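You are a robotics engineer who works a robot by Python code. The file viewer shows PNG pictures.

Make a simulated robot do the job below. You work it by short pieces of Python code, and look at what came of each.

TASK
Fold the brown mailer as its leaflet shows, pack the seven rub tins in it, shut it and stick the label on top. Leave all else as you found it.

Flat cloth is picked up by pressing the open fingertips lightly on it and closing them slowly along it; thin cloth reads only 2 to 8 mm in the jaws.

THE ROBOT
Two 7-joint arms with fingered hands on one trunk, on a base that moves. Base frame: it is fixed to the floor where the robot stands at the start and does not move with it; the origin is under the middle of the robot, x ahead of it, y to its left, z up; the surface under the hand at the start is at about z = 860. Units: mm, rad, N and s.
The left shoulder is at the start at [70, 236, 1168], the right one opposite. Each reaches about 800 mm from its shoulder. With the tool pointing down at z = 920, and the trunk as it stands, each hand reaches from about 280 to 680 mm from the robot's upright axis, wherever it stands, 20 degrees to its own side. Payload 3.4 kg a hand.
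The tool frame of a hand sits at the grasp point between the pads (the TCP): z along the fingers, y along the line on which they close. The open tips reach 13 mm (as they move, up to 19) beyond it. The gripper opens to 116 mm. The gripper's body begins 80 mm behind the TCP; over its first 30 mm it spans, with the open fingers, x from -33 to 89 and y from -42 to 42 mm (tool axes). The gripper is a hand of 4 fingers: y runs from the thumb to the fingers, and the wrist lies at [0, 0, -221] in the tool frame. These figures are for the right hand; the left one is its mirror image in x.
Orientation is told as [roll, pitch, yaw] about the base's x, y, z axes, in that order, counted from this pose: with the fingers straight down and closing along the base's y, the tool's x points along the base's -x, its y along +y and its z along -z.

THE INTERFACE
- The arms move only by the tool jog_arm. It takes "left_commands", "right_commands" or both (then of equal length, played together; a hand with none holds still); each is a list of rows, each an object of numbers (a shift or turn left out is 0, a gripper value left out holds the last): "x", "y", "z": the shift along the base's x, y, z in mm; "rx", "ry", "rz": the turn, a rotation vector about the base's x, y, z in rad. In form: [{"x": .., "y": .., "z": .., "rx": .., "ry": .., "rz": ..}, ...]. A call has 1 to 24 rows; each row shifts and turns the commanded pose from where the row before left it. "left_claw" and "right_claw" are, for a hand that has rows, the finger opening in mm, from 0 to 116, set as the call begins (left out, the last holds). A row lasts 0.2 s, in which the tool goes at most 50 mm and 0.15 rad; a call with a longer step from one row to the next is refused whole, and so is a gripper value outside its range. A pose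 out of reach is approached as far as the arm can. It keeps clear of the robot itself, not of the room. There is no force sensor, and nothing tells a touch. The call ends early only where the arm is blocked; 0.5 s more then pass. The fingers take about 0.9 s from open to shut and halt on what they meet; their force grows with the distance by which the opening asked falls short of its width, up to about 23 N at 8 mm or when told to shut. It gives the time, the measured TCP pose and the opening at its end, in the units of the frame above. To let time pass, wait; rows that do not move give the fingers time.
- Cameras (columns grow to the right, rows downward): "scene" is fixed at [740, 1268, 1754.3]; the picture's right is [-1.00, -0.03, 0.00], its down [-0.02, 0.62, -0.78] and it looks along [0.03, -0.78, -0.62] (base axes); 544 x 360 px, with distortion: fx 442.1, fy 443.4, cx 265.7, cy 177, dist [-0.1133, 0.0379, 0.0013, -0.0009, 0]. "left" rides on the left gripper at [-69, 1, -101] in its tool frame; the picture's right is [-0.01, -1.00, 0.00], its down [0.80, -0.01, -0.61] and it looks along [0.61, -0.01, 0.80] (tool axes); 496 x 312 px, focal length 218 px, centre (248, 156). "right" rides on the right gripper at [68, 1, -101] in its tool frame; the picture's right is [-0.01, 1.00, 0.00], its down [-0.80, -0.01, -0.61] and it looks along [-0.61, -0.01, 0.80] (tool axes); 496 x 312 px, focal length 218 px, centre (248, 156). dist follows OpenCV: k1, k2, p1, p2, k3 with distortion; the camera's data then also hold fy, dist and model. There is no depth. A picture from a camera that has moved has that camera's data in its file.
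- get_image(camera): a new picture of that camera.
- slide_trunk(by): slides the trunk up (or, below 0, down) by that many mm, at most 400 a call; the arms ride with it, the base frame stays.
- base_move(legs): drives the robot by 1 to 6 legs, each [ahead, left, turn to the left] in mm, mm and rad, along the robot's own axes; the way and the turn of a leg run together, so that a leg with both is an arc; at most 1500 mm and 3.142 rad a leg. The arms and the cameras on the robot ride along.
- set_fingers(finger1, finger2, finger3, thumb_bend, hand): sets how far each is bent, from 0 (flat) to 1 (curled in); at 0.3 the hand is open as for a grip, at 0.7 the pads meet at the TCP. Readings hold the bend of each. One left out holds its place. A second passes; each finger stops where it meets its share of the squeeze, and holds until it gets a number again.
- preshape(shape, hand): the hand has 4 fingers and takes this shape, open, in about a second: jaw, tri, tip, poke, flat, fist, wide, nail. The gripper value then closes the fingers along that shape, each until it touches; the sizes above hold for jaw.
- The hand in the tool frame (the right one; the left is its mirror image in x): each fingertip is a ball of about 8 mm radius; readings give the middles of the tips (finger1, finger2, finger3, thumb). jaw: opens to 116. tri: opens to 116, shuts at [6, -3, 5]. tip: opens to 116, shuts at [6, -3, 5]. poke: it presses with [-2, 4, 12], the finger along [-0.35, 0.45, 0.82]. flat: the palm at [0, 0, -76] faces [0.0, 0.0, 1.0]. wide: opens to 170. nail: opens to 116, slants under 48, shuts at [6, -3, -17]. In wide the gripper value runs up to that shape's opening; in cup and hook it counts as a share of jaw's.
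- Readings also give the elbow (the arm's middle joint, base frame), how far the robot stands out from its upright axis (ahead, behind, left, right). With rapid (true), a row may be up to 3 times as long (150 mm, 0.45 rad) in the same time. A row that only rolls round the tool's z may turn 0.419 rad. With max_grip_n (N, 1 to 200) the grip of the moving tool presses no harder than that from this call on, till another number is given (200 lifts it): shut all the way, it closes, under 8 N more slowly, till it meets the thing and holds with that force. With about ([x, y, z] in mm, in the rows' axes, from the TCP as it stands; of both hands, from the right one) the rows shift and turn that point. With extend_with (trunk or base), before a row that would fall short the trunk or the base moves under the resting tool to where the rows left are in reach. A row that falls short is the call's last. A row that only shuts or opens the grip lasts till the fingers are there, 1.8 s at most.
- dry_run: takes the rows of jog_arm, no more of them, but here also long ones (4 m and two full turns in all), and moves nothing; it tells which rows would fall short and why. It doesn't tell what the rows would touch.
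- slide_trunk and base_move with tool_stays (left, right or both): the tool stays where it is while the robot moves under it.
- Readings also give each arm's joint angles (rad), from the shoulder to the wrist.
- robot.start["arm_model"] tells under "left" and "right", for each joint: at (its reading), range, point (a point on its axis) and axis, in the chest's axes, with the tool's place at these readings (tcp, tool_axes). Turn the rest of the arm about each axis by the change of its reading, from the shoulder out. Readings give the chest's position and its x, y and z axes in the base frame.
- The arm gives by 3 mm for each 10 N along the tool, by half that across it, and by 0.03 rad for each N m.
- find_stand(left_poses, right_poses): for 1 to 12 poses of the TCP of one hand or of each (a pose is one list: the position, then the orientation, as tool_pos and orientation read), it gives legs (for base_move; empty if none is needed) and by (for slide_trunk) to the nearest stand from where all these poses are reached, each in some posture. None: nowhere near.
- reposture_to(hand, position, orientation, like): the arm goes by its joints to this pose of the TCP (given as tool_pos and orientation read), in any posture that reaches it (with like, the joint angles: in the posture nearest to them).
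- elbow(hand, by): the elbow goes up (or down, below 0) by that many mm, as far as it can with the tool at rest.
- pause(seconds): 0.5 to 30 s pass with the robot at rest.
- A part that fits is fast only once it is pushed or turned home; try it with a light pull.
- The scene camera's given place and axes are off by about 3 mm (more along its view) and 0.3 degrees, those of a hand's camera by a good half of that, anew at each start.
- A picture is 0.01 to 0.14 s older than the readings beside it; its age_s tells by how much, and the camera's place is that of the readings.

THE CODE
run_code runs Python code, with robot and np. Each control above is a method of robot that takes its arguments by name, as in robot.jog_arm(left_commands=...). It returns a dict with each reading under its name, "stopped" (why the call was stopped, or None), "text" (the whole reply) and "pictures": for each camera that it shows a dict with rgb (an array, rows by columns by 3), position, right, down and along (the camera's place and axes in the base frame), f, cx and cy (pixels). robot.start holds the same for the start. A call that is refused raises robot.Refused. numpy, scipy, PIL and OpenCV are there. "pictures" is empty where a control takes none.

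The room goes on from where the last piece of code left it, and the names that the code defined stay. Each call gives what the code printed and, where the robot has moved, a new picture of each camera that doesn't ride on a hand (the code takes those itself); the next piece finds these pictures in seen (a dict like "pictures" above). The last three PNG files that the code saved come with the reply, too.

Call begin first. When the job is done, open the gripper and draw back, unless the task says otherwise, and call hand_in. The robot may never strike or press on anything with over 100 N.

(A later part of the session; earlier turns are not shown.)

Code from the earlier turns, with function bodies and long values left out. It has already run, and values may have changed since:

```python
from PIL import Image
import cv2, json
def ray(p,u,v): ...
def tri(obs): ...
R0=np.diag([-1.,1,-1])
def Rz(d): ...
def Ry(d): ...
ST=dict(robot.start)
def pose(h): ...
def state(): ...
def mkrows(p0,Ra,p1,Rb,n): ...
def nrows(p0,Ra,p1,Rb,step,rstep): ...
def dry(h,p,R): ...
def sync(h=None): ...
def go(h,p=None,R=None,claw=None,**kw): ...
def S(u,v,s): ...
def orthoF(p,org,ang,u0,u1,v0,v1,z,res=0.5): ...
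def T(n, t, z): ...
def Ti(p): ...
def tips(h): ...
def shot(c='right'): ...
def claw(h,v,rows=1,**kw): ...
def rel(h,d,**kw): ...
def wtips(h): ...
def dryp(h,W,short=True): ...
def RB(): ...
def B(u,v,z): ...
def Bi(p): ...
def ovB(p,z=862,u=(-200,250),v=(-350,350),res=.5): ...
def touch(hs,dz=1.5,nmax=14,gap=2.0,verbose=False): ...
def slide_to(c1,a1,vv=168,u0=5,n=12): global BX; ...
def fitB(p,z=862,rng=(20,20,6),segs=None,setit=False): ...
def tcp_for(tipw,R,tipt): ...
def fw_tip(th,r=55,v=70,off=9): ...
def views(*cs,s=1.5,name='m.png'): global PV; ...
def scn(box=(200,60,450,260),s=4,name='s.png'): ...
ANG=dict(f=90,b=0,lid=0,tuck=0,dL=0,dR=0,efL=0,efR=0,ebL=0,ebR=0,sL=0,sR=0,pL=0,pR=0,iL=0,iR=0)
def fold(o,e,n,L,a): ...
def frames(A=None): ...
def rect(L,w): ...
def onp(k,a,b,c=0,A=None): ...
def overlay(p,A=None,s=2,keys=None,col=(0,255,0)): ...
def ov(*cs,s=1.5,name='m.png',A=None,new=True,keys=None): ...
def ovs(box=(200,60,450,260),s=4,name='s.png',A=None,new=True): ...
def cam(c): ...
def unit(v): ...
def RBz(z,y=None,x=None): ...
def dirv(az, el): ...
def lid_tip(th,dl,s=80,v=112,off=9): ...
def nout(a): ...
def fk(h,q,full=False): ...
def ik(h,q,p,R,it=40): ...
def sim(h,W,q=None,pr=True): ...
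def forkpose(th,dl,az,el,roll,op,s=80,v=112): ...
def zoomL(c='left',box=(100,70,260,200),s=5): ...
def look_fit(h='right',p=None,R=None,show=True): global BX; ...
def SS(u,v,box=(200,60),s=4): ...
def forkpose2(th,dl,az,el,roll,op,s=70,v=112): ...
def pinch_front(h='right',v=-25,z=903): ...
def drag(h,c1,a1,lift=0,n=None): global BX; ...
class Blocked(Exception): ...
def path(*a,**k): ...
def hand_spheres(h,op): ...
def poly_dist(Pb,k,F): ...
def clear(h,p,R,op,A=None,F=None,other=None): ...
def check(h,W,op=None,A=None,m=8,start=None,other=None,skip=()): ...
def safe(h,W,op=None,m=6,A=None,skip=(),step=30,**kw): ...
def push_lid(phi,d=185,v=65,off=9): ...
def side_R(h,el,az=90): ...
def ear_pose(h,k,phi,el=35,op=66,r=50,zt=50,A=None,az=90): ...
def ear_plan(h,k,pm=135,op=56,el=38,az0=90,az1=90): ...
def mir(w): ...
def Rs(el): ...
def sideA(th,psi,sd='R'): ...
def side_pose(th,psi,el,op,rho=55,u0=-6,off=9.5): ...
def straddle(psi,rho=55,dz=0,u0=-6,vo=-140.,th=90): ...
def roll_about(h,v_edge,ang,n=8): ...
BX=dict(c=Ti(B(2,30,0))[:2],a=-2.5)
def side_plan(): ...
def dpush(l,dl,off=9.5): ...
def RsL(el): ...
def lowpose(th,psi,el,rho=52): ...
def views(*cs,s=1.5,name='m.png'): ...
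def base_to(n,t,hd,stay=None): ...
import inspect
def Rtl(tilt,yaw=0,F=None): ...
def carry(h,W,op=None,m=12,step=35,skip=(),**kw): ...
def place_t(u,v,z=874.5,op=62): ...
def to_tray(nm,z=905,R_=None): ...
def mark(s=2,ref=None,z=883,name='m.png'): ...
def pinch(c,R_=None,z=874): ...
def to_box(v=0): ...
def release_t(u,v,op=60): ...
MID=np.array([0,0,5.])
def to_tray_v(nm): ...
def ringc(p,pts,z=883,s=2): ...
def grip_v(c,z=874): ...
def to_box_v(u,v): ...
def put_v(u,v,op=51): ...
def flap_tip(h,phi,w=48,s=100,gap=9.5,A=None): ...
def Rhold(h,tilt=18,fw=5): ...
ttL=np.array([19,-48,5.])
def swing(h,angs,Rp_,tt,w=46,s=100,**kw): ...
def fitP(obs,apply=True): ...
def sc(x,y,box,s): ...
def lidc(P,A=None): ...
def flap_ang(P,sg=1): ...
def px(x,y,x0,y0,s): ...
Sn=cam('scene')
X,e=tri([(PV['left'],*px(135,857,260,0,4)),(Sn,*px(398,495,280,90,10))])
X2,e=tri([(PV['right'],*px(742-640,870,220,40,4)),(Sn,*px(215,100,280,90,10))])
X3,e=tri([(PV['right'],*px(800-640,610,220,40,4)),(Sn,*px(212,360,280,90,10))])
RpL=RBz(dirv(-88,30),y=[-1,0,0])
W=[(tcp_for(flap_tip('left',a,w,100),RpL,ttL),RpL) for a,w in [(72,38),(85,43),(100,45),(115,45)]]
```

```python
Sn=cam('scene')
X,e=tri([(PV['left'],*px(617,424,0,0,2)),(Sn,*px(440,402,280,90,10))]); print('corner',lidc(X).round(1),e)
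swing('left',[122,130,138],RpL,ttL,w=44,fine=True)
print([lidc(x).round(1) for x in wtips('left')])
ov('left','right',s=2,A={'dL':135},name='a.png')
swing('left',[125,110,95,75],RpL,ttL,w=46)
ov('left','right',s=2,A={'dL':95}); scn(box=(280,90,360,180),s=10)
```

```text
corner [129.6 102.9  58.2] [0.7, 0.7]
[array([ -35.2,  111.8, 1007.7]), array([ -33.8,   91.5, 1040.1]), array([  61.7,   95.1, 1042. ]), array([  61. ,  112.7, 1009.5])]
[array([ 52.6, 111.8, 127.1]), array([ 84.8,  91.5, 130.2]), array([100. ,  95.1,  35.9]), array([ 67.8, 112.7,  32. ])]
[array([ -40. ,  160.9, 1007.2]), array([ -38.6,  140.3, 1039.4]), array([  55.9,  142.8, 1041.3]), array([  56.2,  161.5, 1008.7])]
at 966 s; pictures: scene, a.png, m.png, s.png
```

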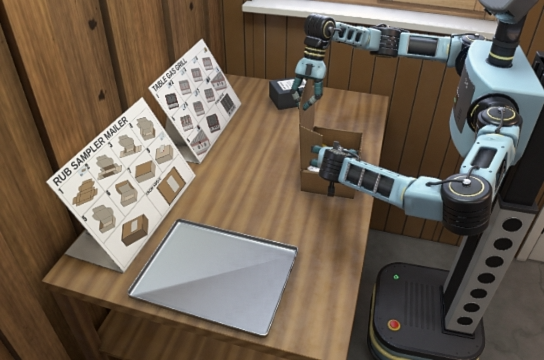

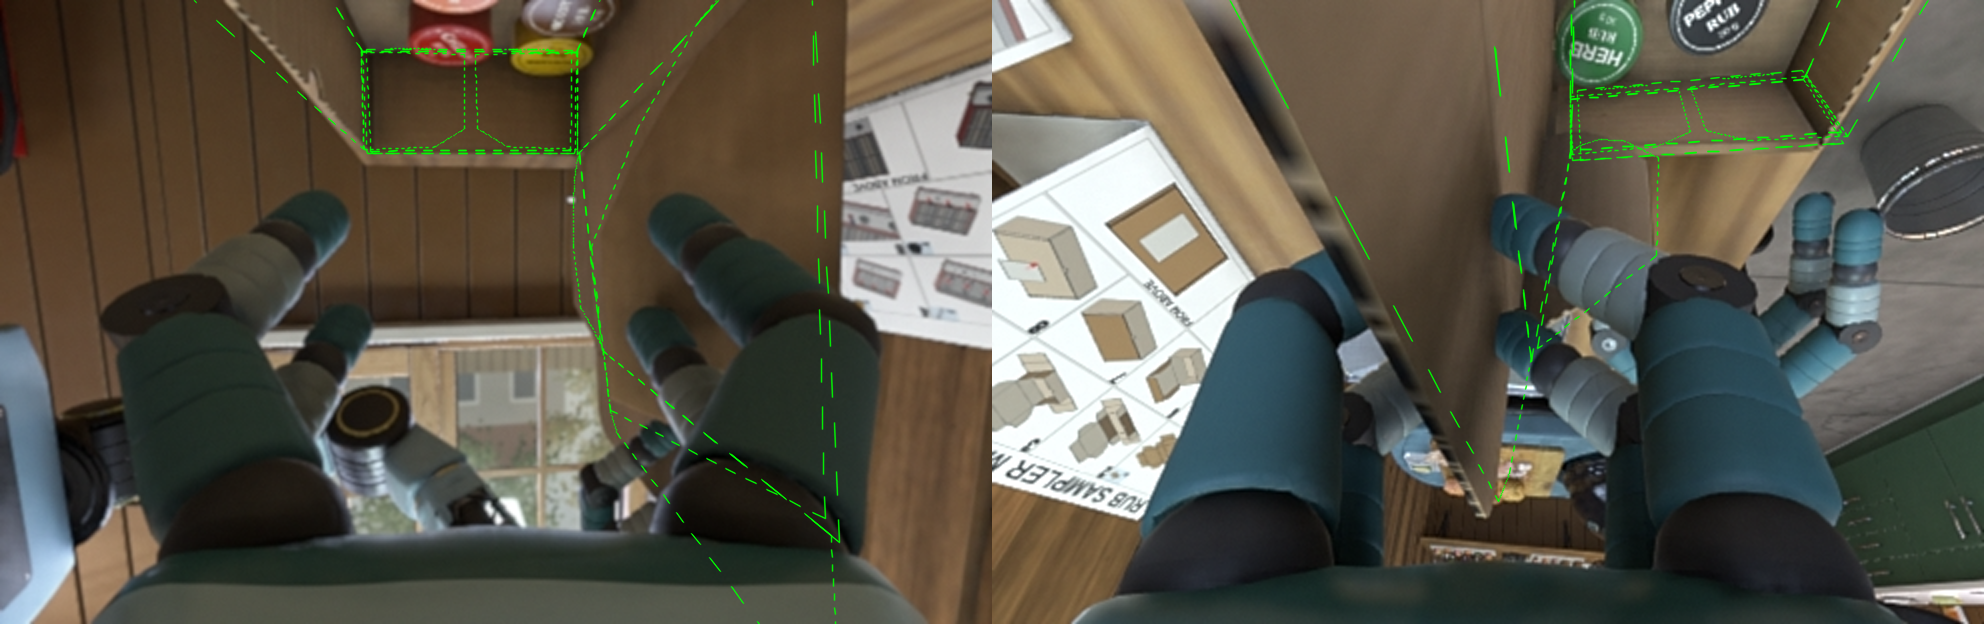

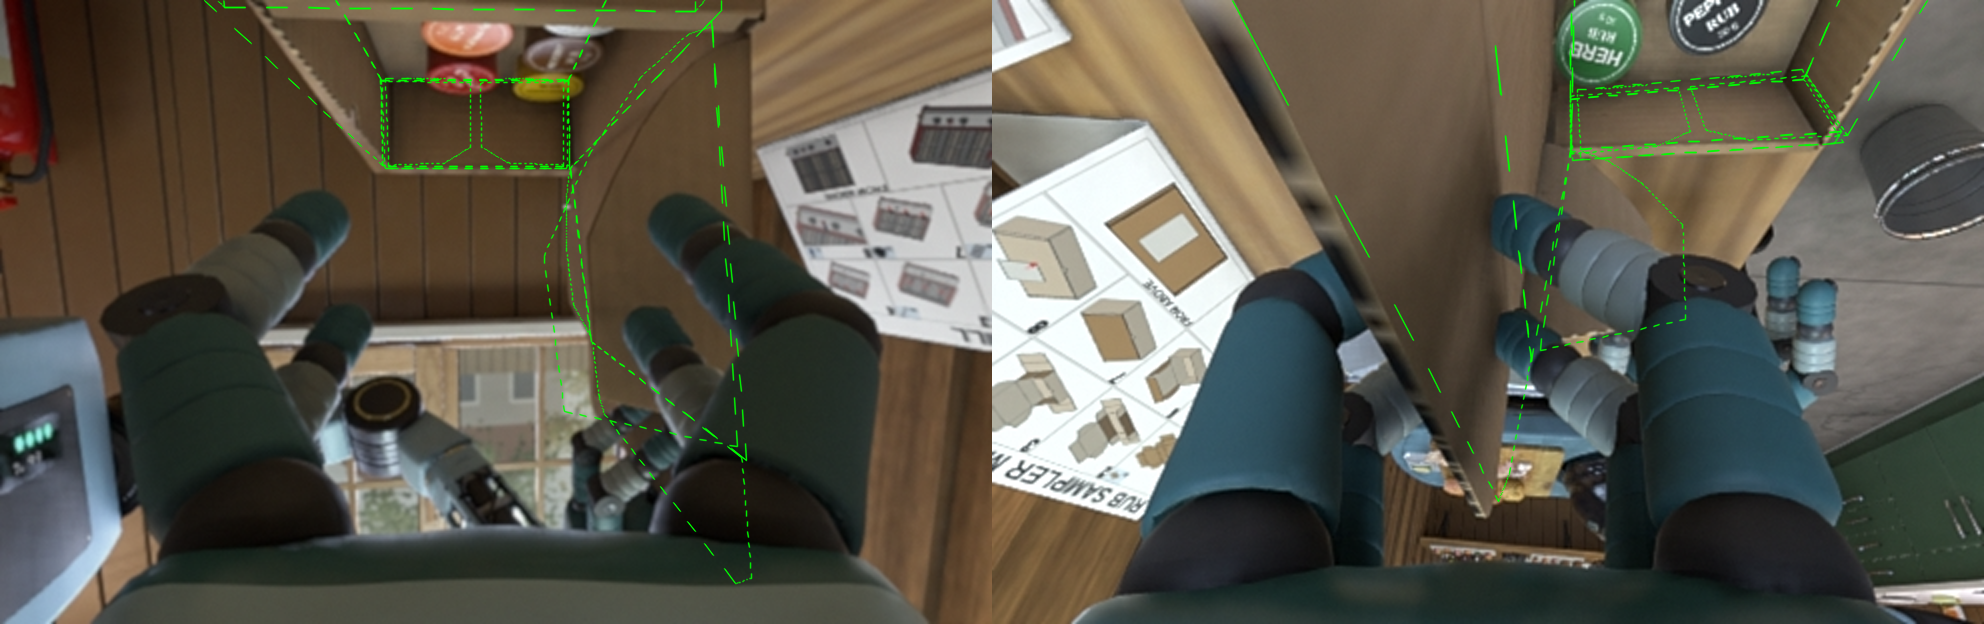

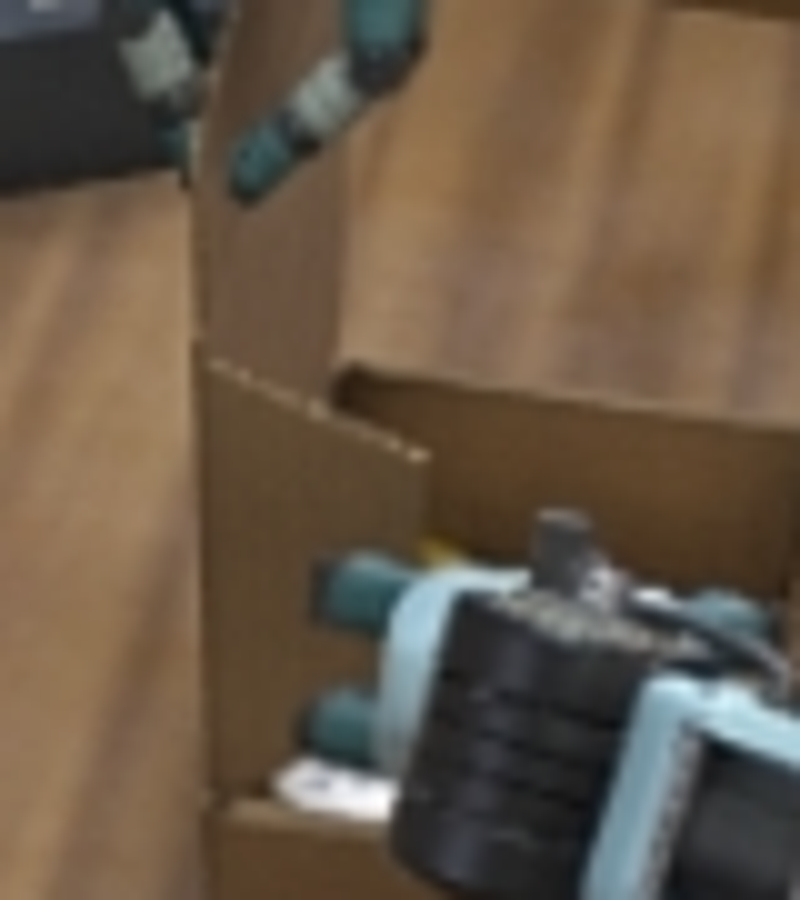

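```python
L_,R_=PV['left'],PV['right']; Sn=cam('scene')
X,e=tri([(L_,*px(606,418,0,0,2)),(Sn,*px(428,456,280,90,10))])
fitP([(R_,1782-992,84,2,(-80.5,120.5,862)),(R_,1818-992,147,2,(-83,132,936)),(L_,379,171,2,(-80.5,-120.5,937)),(L_,750,24,2,(81,120.5,937)),(L_,248,2,2,(-83,120.5,937))])
print('corner',lidc(X).round(1),e)
ov('left','right',s=2,A={'dL':85},new=False); ovs(box=(280,90,380,210),s=8,A={'dL':85})
```

```text
fit [455.2   5.4   0.3] res [-1.  -3.9 -3.9  3.9  2.9 -2.8 -3.3 -1.  -0.7  0.2]
corner [126.8 130.3  71.4] [2.1, 2.1]
at 966 s; pictures: m.png, s.png
```

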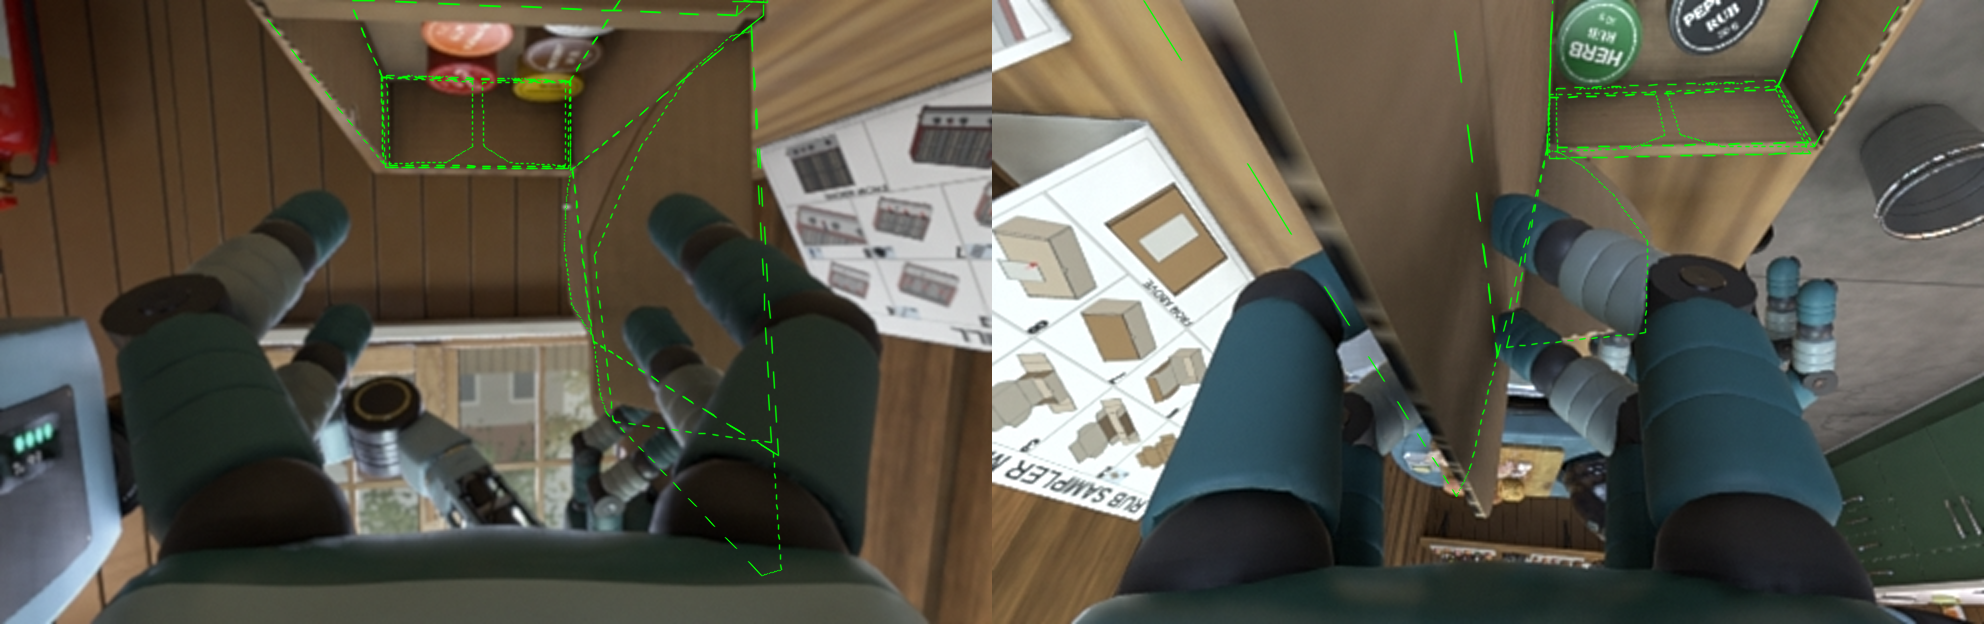

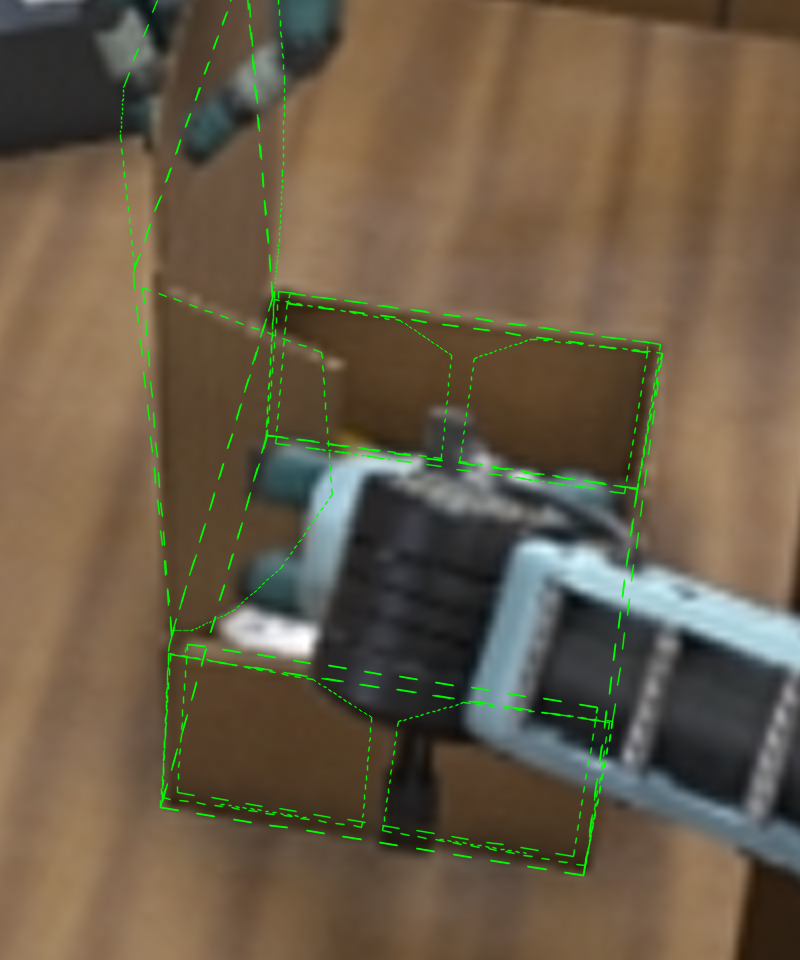

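```python
ANG['lid']=-4; ANG['dL']=82
RpL=RBz(dirv(-88,30),y=[-1,0,0])
W=[(tcp_for(flap_tip('left',72,48,118),RpL,ttL),RpL)]; path(L=W,step=10)
print(check('left',[(tcp_for(flap_tip('left',a,46,118),RpL,ttL),RpL) for a in [100,142]],op=80,m=10,skip=('dL',)))
swing('left',[85,100,115,128,140],RpL,ttL,w=46,s=118,fine=True)
print([lidc(x).round(1) for x in wtips('left')])
ov('left','right',s=2,A={'dL':140},name='a.png')
swing('left',[125,110,95,75],RpL,ttL,w=46,s=118)
ov('left','right',s=2,A={'dL':95}); ovs(box=(280,90,380,210),s=8,A={'dL':95})
```

```text
True
[array([ -39.2,  109.3, 1024.8]), array([ -37.7,   88.7, 1057. ]), array([  57.5,   92.6, 1058.7]), array([  57. ,  110.2, 1026.2])]
[array([ 75.8, 109.3, 129.7]), array([108. ,  88.7, 131. ]), array([118. ,  92.6,  36.3]), array([ 85.6, 110.2,  34. ])]
[array([ -47.7,  159.5, 1025.2]), array([ -46.3,  138.9, 1057.4]), array([  49.3,  142. , 1059.4]), array([  48.5,  159.7, 1026.5])]
at 972 s; pictures: scene, a.png, m.png, s.png
```

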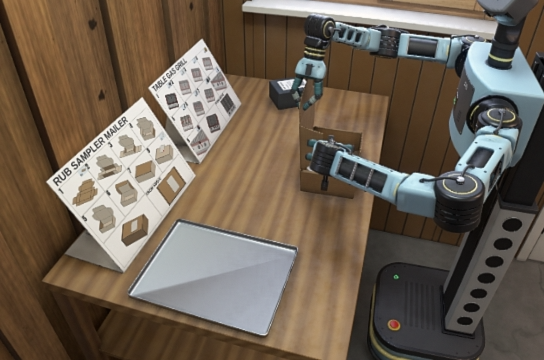

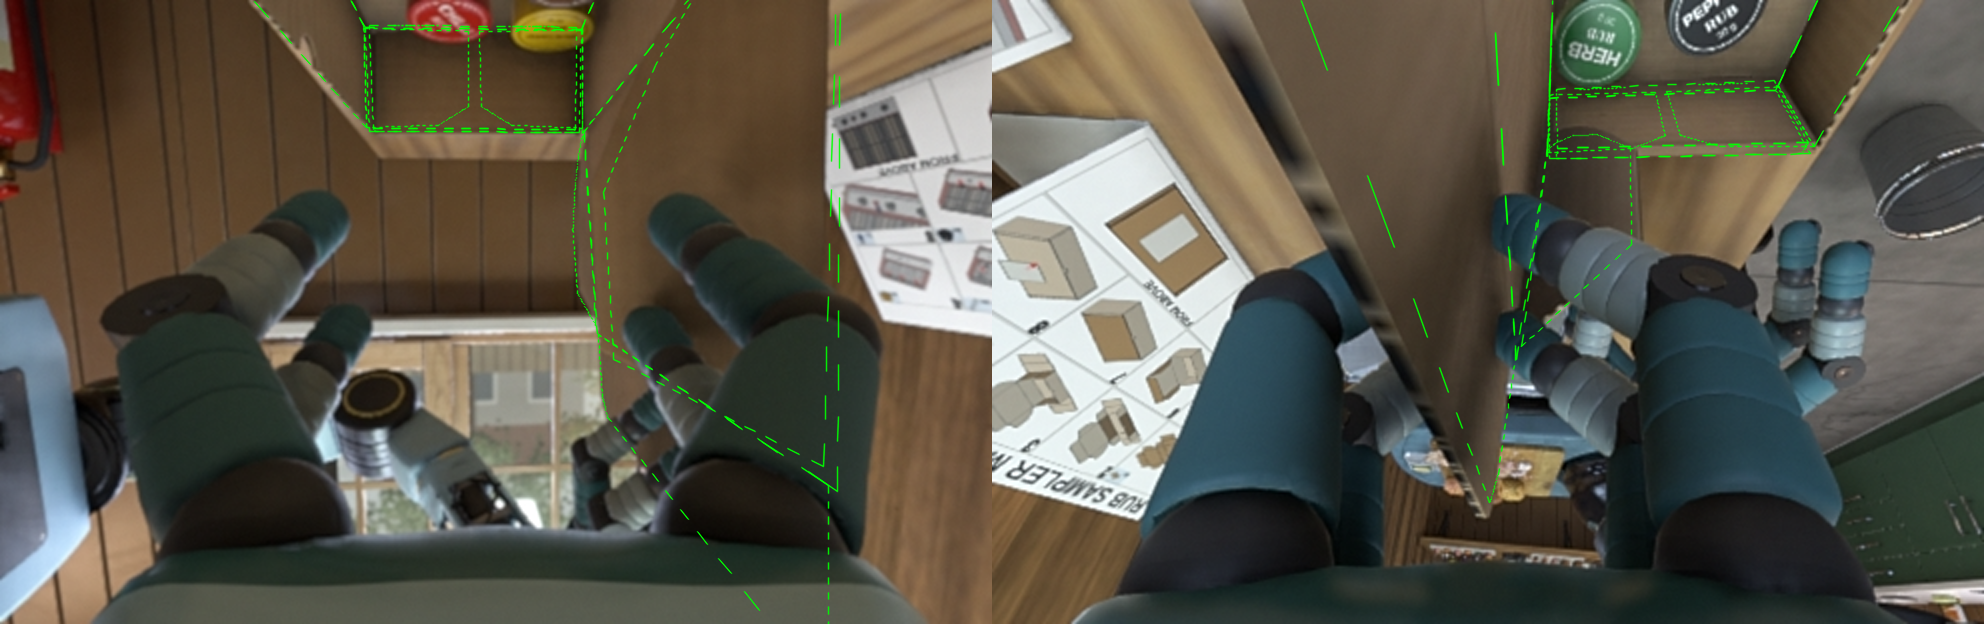

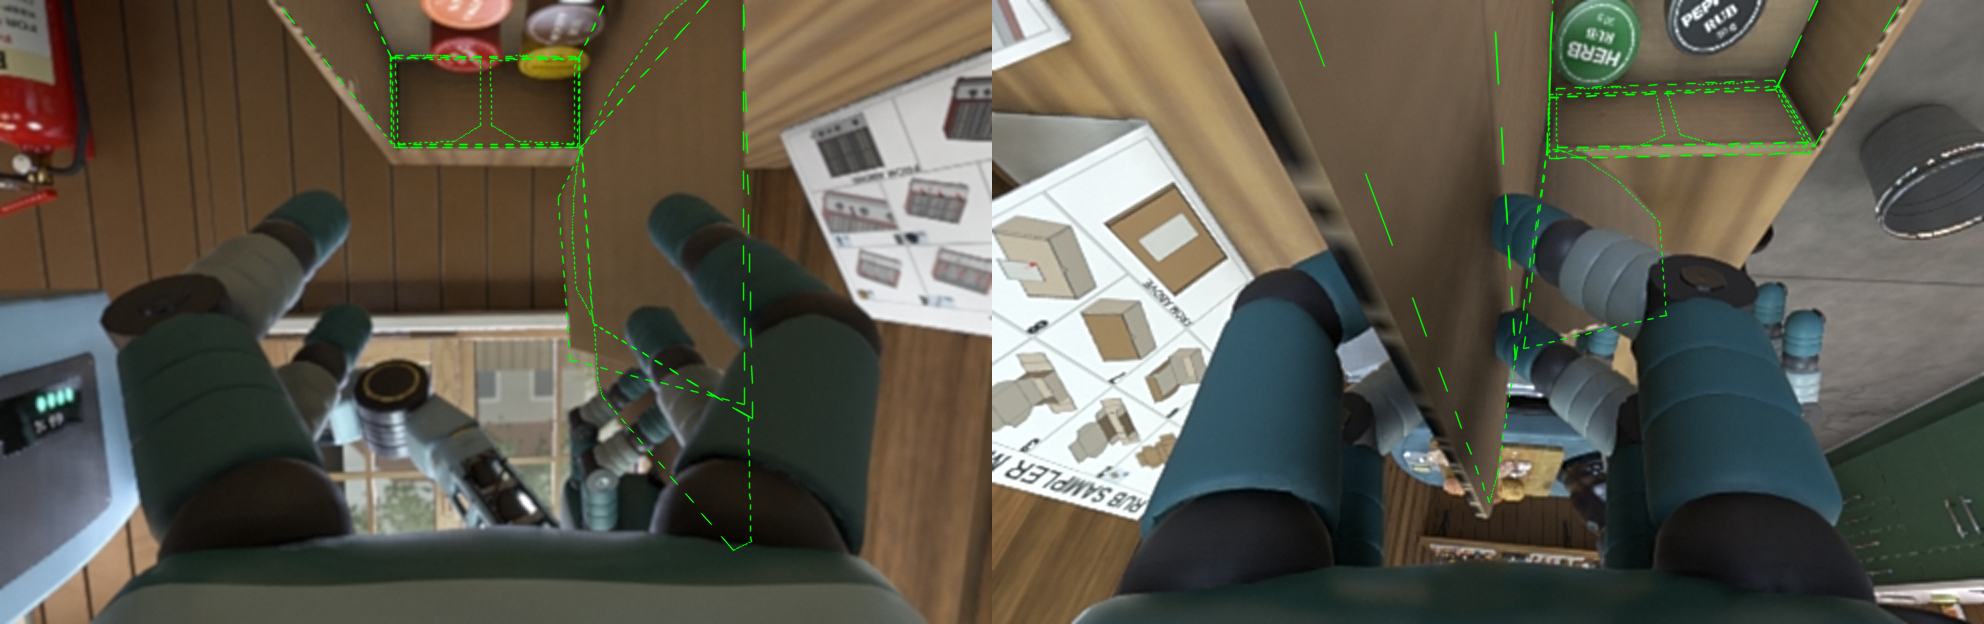

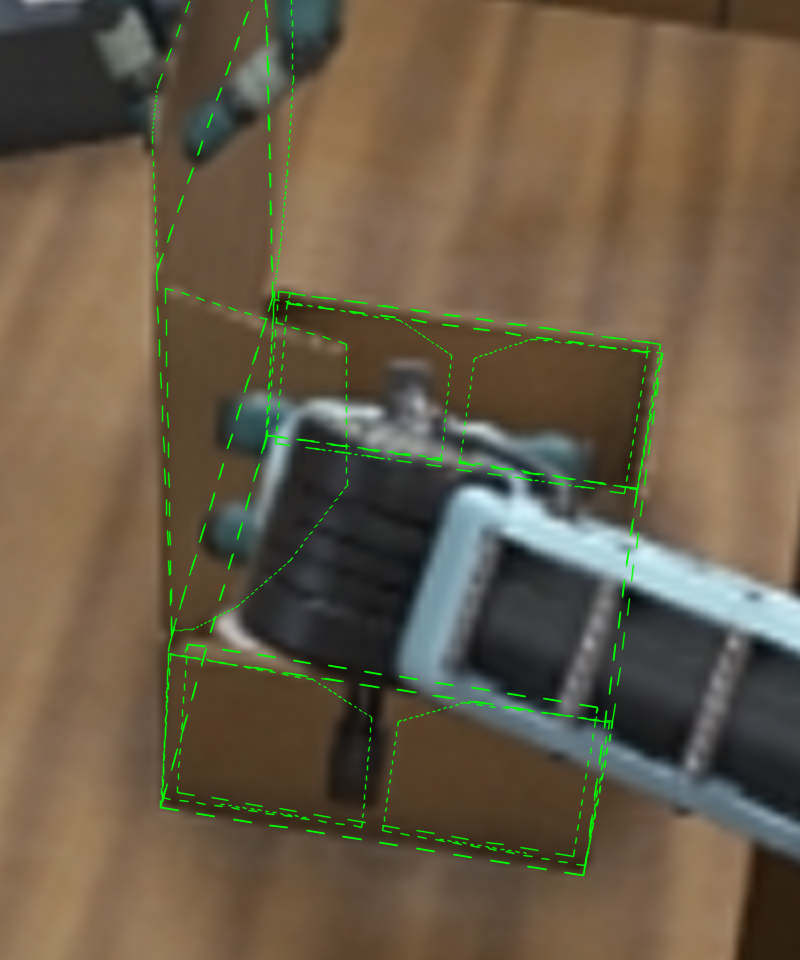

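```python
ANG['dL']=92
R70=Rtl(65,0,RB())
def cam_tcp(h,pc,R): 
    off=np.array([-69 if h=='left' else 68,1,-101.]); return pc-R@off
Rm=RB()@Rz(45)@Ry(-20)@R0
W=[(B(-10,250,1080),RpL),(B(-20,260,1090),Rtl(0,45,RB())),(cam_tcp('left',B(-80,121,1200),R70),R70)]
sim('left',W); print(check('left',W,op=116,m=15),dryp('left',W))
```

```text
[1.52, 1.42, -1.58, 1.69, -0.55, 1.27, 0.09] err 0.000 elb [-316.  496. 1210.] wr [ -17.  442. 1191.]
[1.87, 1.11, -1.61, 1.91, -1.37, 1.74, 0.04] err 0.000 elb [-243.  461. 1256.] wr [ -20.  260. 1312.]
[1.89, 0.84, -1.96, 2.51, -2.7, 1.64, 0.31] err 0.203 elb [-191.  416. 1267.] wr [-181.  121. 1189.]
True left hand would fall short: row 3 (row 3: joint 4 at its end (1 is at the shoulder); short by 43.0 mm and 0.436 rad; the last pose is in reach with the trunk moved by 100.0 mm; with extend_with the robot looks for a place from which the rows are in reach)
at 972 s; pictures: scene
```

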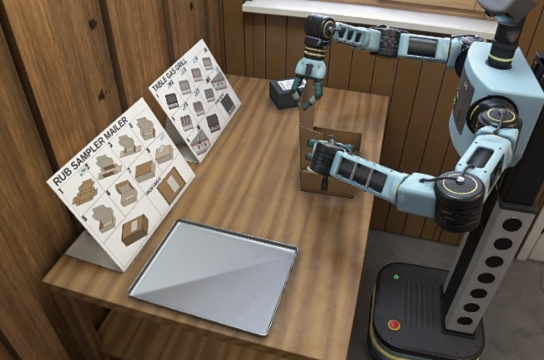

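```python
carry('left',[(B(-10,250,1080),RpL)],op=80,m=10)
claw('right',70,rows=3)
p0,R0h=pose('right')
carry('right',[(p0+[0,0,14],None),(p0+[0,0,14]+RB()@np.array([0,-290,0]),None)],op=70,m=6,step=25)
Rb=Rtl(45,0,RB())
W=[(B(-20,260,1110),Rtl(0,45,RB())),(cam_tcp('left',B(-10,121,1250),Rb),Rb)]
sim('left',W); claw('left',116,rows=2)
carry('left',W,op=116,m=12,fine=True)
ov('left',s=2.5); print(Bi(PV['left']['position']))
```

```text
[1.87, 1.1, -1.57, 1.89, -1.35, 1.79, 0.04] err 0.000 elb [-241.  458. 1261.] wr [ -20.  260. 1332.]
[1.84, 0.88, -1.55, 2.36, -2.08, 1.54, -0.08] err 0.000 elb [-195.  420. 1268.] wr [-144.  120. 1286.]
[  -9.5  120.8 1249.6]
at 986 s; pictures: scene, m.png
```

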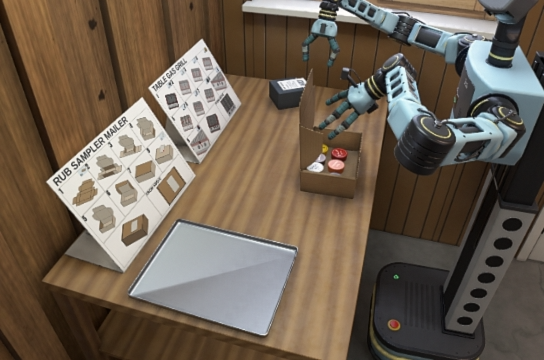

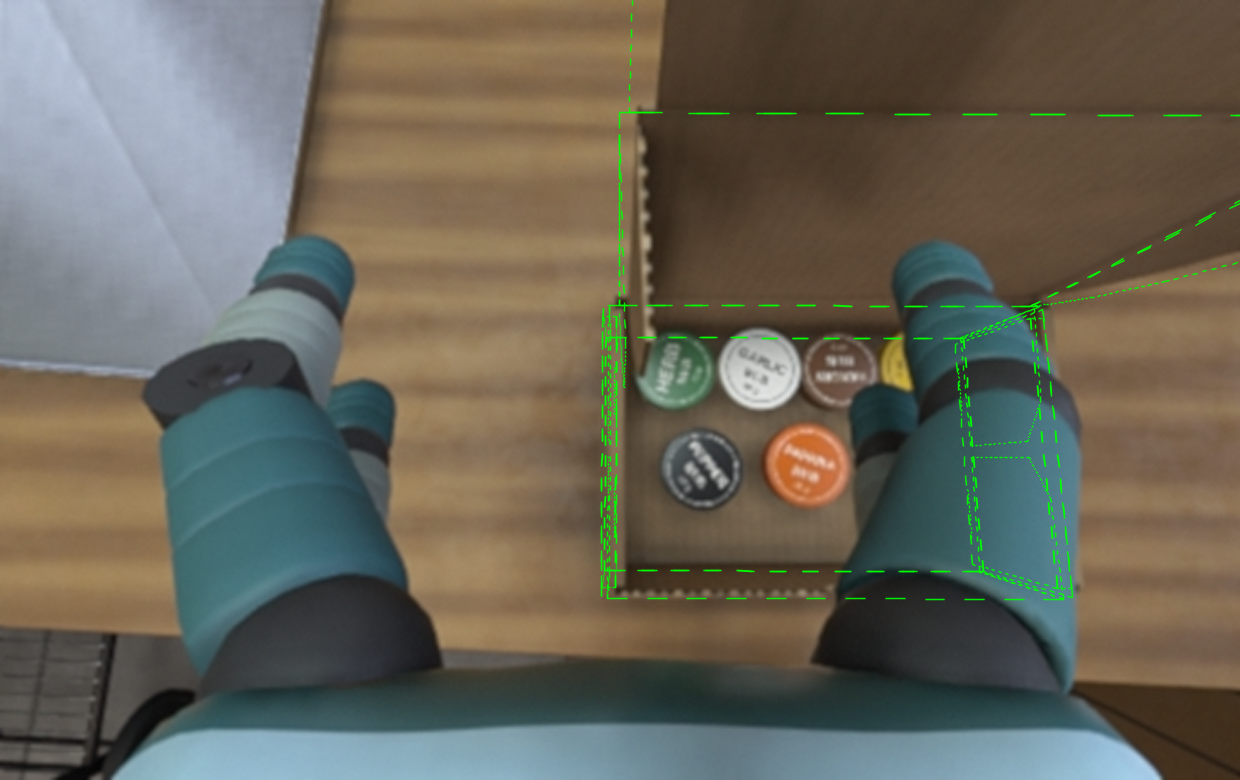

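```python
exec(inspect.getsource(frames).replace('n,121,','n,118.5,'))
BX['c']=Ti(B(2,-4.5,0))[:2]; ANG['dL']=93.5; ANG['lid']=-4
ov('left',s=2,new=False,name='a.png'); ovs(box=(280,50,380,210),s=6)
RhL=Rhold('left'); print((RB().T@RhL).round(2))
v=-70
WH=[(B(-10,230,1135),Rtl(10,45,RB())),(tcp_for(onp('tuck',32,230),RhL,MID),RhL),(tcp_for(onp('tuck',32,v),RhL,MID),RhL),(tcp_for(onp('tuck',20,v),RhL,MID),RhL)]
print(check('left',WH,op=80,m=12),dryp('left',WH)); sim('left',WH)
RpR=RBz(dirv(88,30),y=[-1,0,0]); print((RB().T@RpR).round(2)); ttR=np.array([-19,-48,5.])
print(Bi(tcp_for(B(0,0,0),RpR,ttR)))
W=[(tcp_for(B(130,-290,1080),RpR,ttR),RpR)]+[(tcp_for(flap_tip('right',a,48,118),RpR,ttR),RpR) for a in [-18,0,45,90,140]]
print(dryp('right',W)); sim('right',W)
check('right',W,op=80,m=12,A=[{},{}]+[{'dR':a} for a in [0,45,90,140]],other=(*WH[-1],0))
```

```text
[[-0.  -1.   0.1]
 [-0.9 -0.  -0.3]
 [ 0.3 -0.1 -0.9]]
True every row is in reach
[1.97, 0.96, -1.61, 1.93, -1.43, 1.79, 0.18] err 0.000 elb [-220.  438. 1287.] wr [ -37.  203. 1353.]
[1.77, 0.85, -1.48, 1.33, -1.27, 1.6, 0.55] err 0.000 elb [-189.  416. 1261.] wr [  81.  300. 1342.]
[1.78, 0.07, -1.49, 0.96, -1.33, 1.47, 0.94] err 0.000 elb [-121.  219. 1279.] wr [  81.   -0. 1342.]
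[1.76, 0.08, -1.5, 0.99, -1.34, 1.45, 0.95] err 0.001 elb [-119.  223. 1273.] wr [  80.   -0. 1330.]
[[-0.  -1.   0. ]
 [-0.5  0.   0.9]
 [-0.9 -0.  -0.5]]
[-48.1 -12.6 -14.7]
every row is in reach
[1.0, 0.86, -0.61, 1.0, -1.09, 1.73, 0.11] err 0.000 elb [-222. -438. 1134.] wr [  75. -494. 1176.]
[0.79, 0.78, -0.56, 1.41, -1.19, 1.44, 0.35] err 0.000 elb [-231. -422. 1090.] wr [  63. -365. 1149.]
[0.74, 0.82, -0.54, 1.48, -1.17, 1.43, 0.37] err 0.000 elb [-244. -432. 1089.] wr [  48. -371. 1151.]
[0.61, 0.92, -0.48, 1.68, -1.14, 1.36, 0.43] err 0.000 elb [-273. -451. 1088.] wr [  12. -363. 1154.]
[0.56, 0.93, -0.48, 1.82, -1.17, 1.28, 0.52] err 0.000 elb [-280. -452. 1084.] wr [  -9. -332. 1156.]
[0.64, 0.83, -0.56, 1.81, -1.26, 1.25, 0.59] err 0.000 elb [-258. -432. 1074.] wr [   1. -292. 1155.]
  right wp 2 {'dR': (0, 'tipTn')}
  right wp 3 {'dR': (0, 'tipTn')}
  right wp 4 {'dR': (0, 'tipTn')}
  right wp 5 {'dR': (0, 'tipTn')}
at 986 s; pictures: scene, a.png, s.png
```

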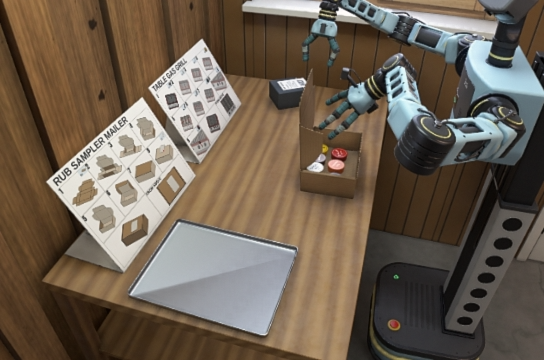

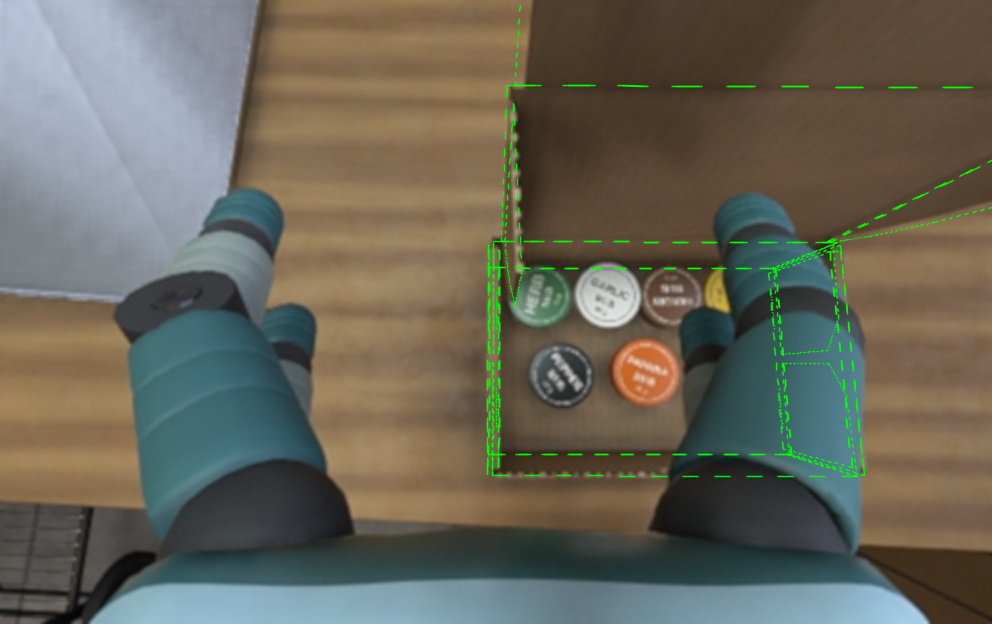

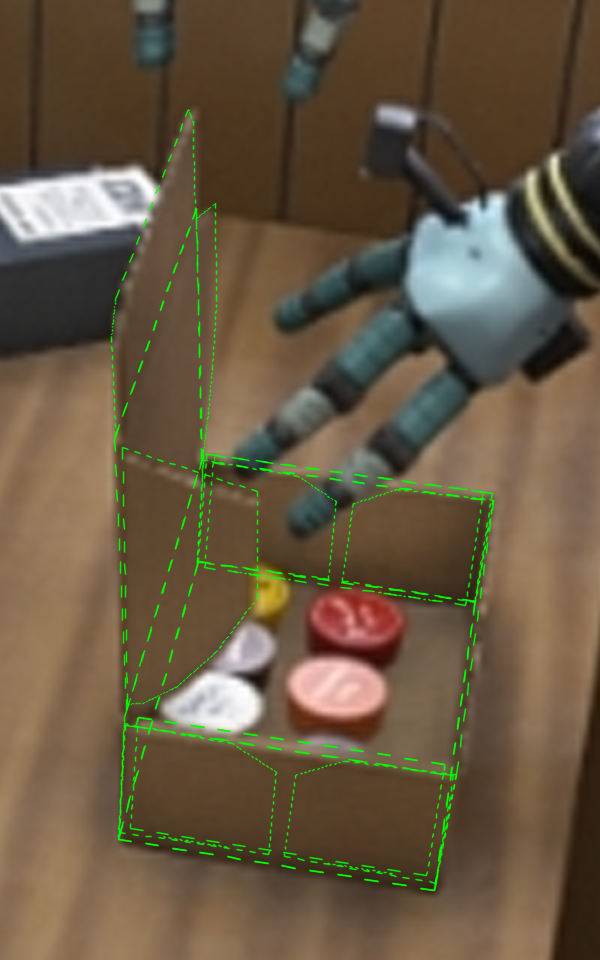

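```python
claw('left',80,rows=2)
carry('left',WH[:2],op=80,m=12,fine=True)
ov('left',s=1.5,name='a.png')
claw('right',80,rows=2)
W=[(tcp_for(B(135,-240,1080),RpR,ttR),RpR),(tcp_for(flap_tip('right',-20,48,118),RpR,ttR),RpR)]
carry('right',W,op=80,m=4,step=25,fine=True)
carry('left',WH[2:],op=80,m=10,step=25,fine=True)
claw('left',20,rows=2); claw('left',0,rows=1)
print(ST['left_opening'],[lidc(w).round(1) for w in wtips('left')])
ov('left','right',s=2)
```

```text
0.6 [array([171.2, -53.5,   5.9]), array([183.5, -89.3,   7.9]), array([184.9, -89.4,  -4.4]), array([174.7, -54. ,  -4.1])]
at 1007 s; pictures: scene, a.png, m.png
```

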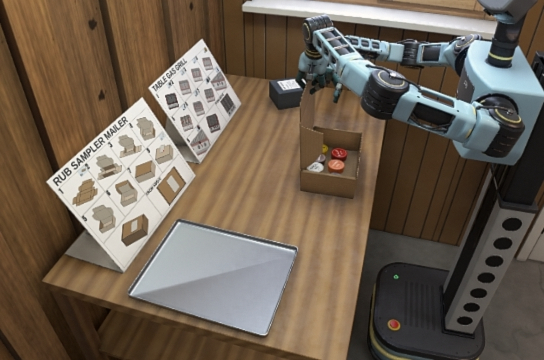

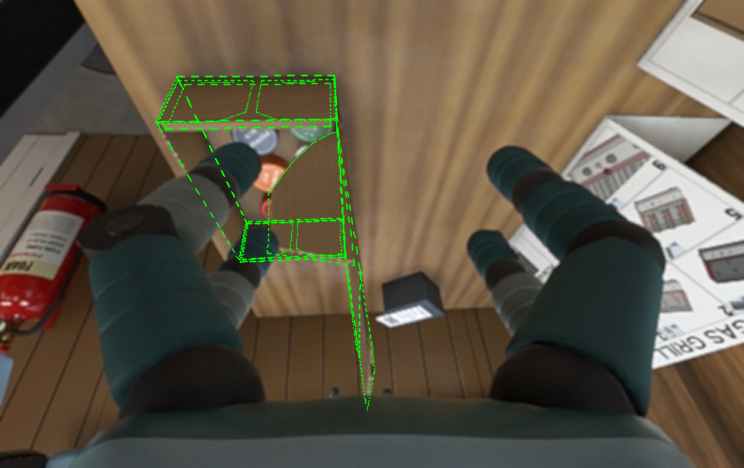

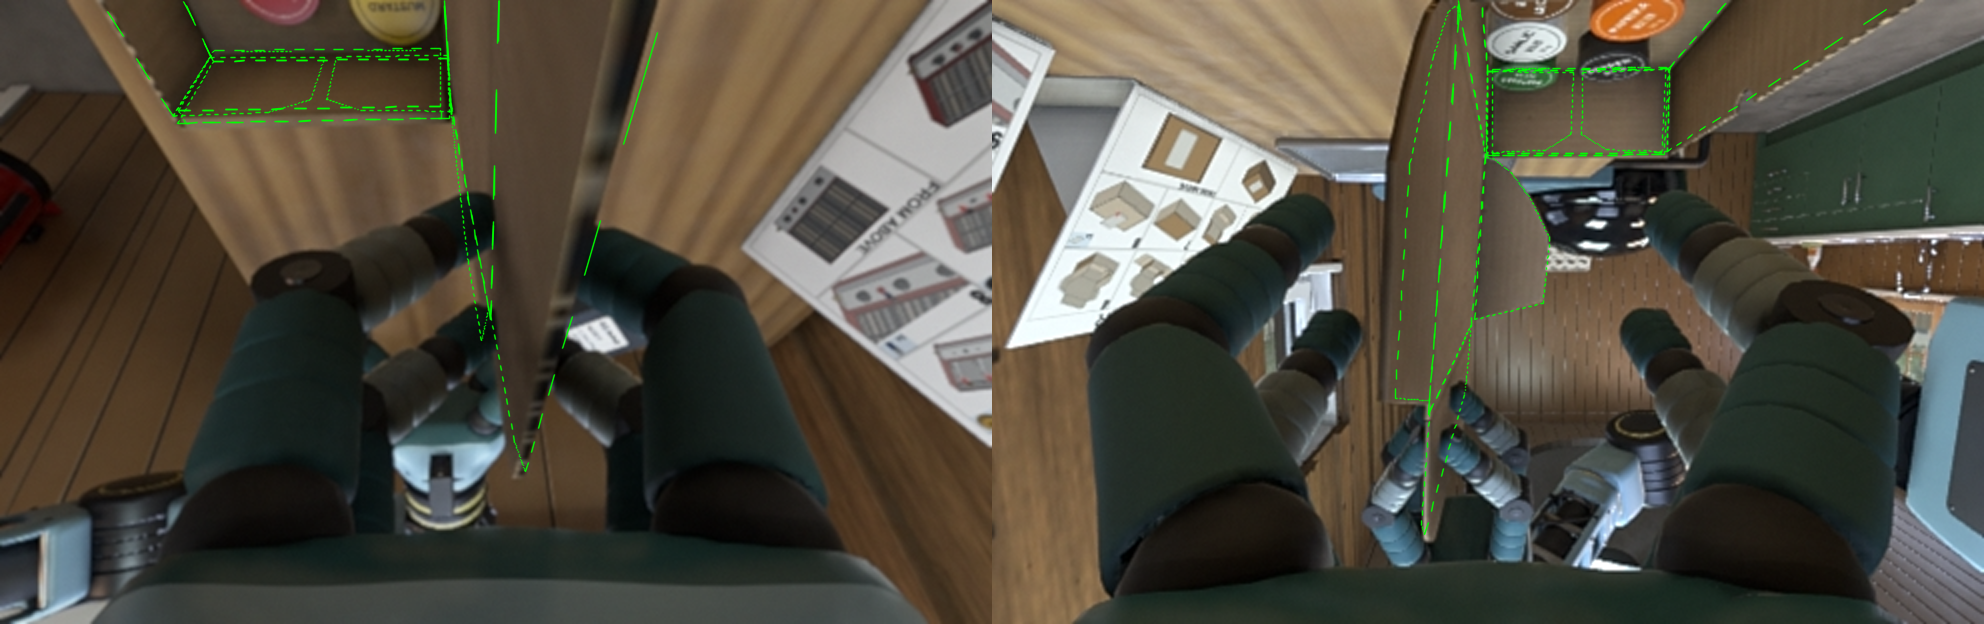

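```python
swing('right',[0,15,30,45,60,75,90,105],RpR,ttR,w=48,s=116)
print([lidc(w).round(1) for w in wtips('right')])
ov('left','right',s=2,A={'dR':100}); ovs(box=(280,50,380,210),s=6,A={'dR':100})
```

```text
[array([ -50.6, -131.2, 1023.2]), array([ -50.7, -112. , 1054.1]), array([  41.5, -114.6, 1056.8]), array([  45.6, -133.3, 1024.3])]
[array([  73.2, -131.2,  140.8]), array([ 103.9, -112. ,  143.7]), array([ 114.7, -114.6,   52. ]), array([  82.7, -133.3,   45.1])]
at 1011 s; pictures: scene, m.png, s.png
```

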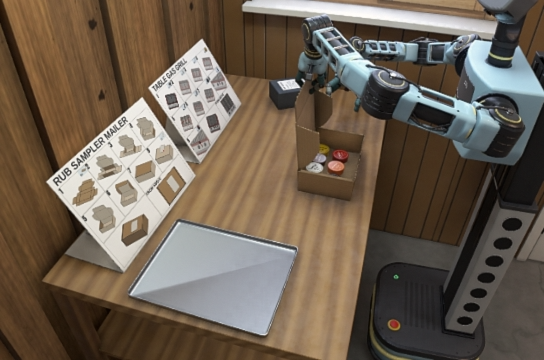

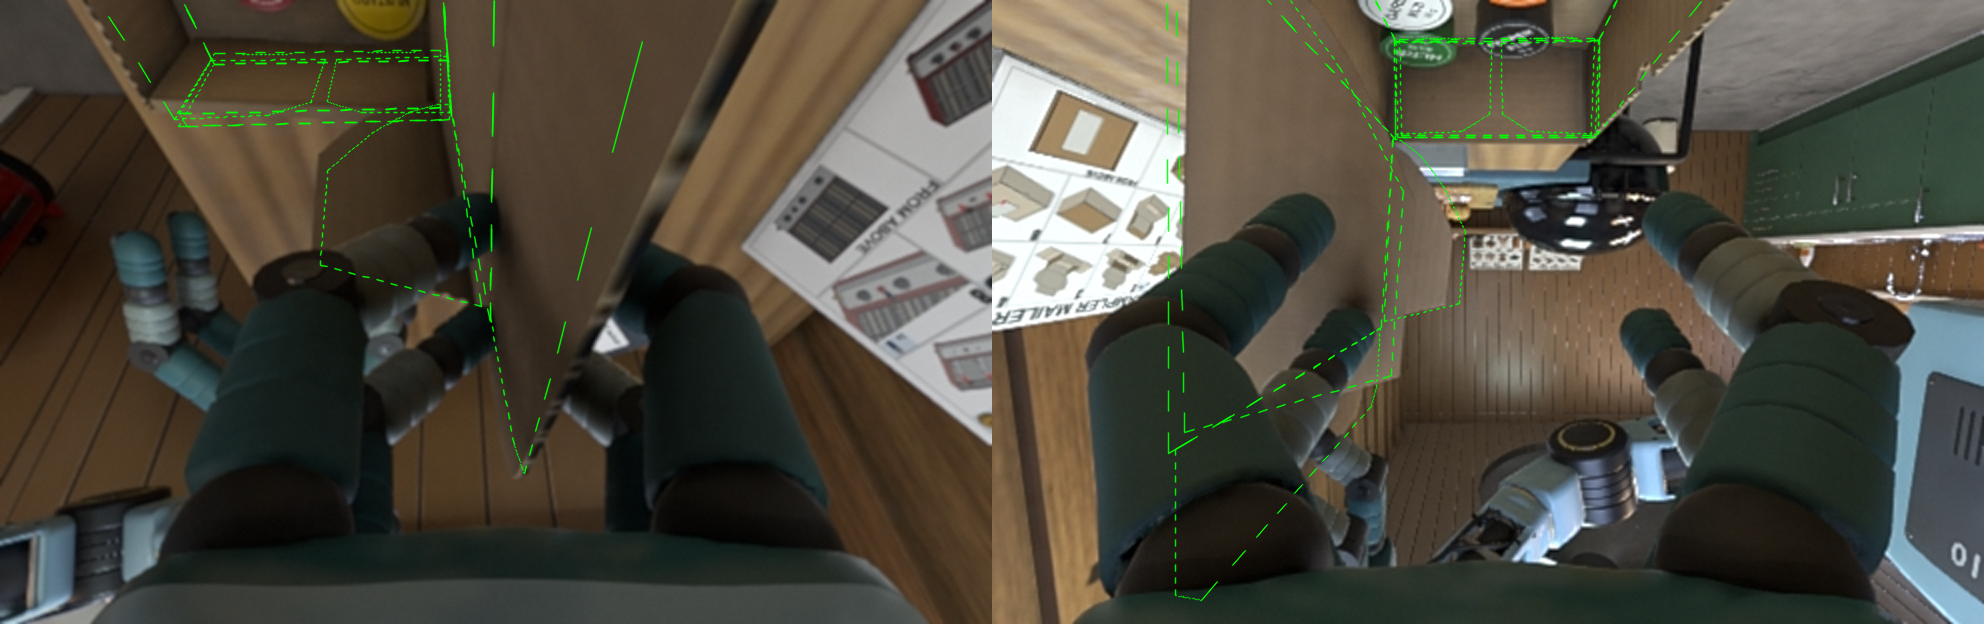

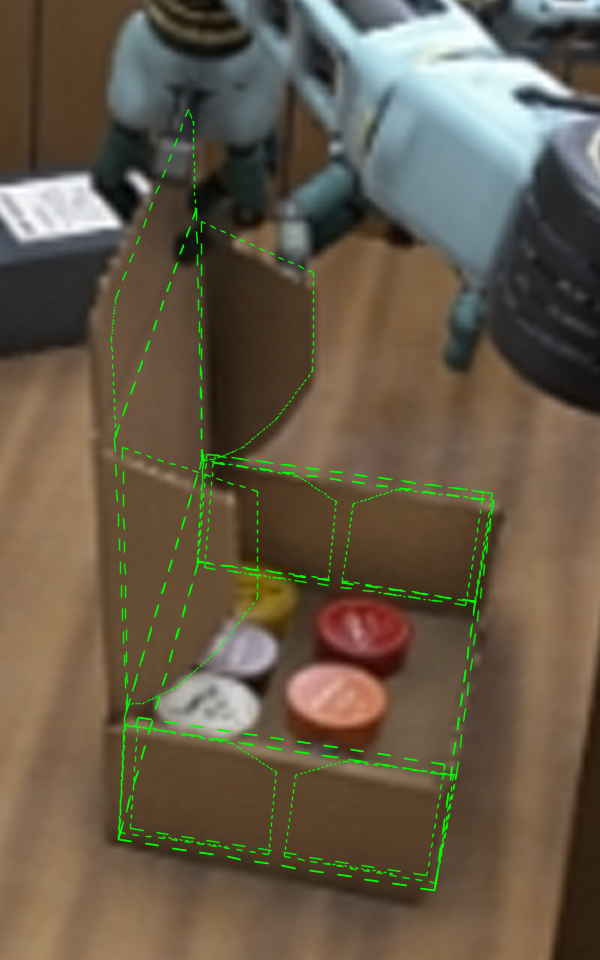

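```python
L_,R_,Sn=PV['left'],PV['right'],PV['scene']
fitP([(L_,187,38,2,(-80.5,-120.5,862)),(L_,148,108,2,(-83,-132,936)),(R_,1583-992,139,2,(-80.5,120.5,937)),
      (Sn,280*6+108,50*6+724,6,(83,132,936)),(Sn,280*6+424,50*6+901,6,(-83,132,860)),(Sn,280*6+504,50*6+510,6,(-83,-132,936))])
print([lidc(w).round(1) for w in wtips('left')],[lidc(w).round(1) for w in wtips('right')])
ov('left','right',s=2,A={'dR':98},new=False,name='a.png')
```

```text
fit [456.    5.5  -3.6] res [-0.7 -2.6  0.9  2.2  0.5 -0.2  0.  -0.3 -1.   0.5  1.  -1. ]
[array([173.7, -50.1,  -0.2]), array([185.3, -86.4,   0.4]), array([187.3, -85.5, -11.9]), array([175.7, -49.4, -11.5])] [array([  74.1, -138.9,  130.4]), array([ 104.7, -119.8,  134.5]), array([ 115.5, -116.1,   42.9]), array([  83.6, -134.5,   34.7])]
at 1011 s; pictures: a.png
```

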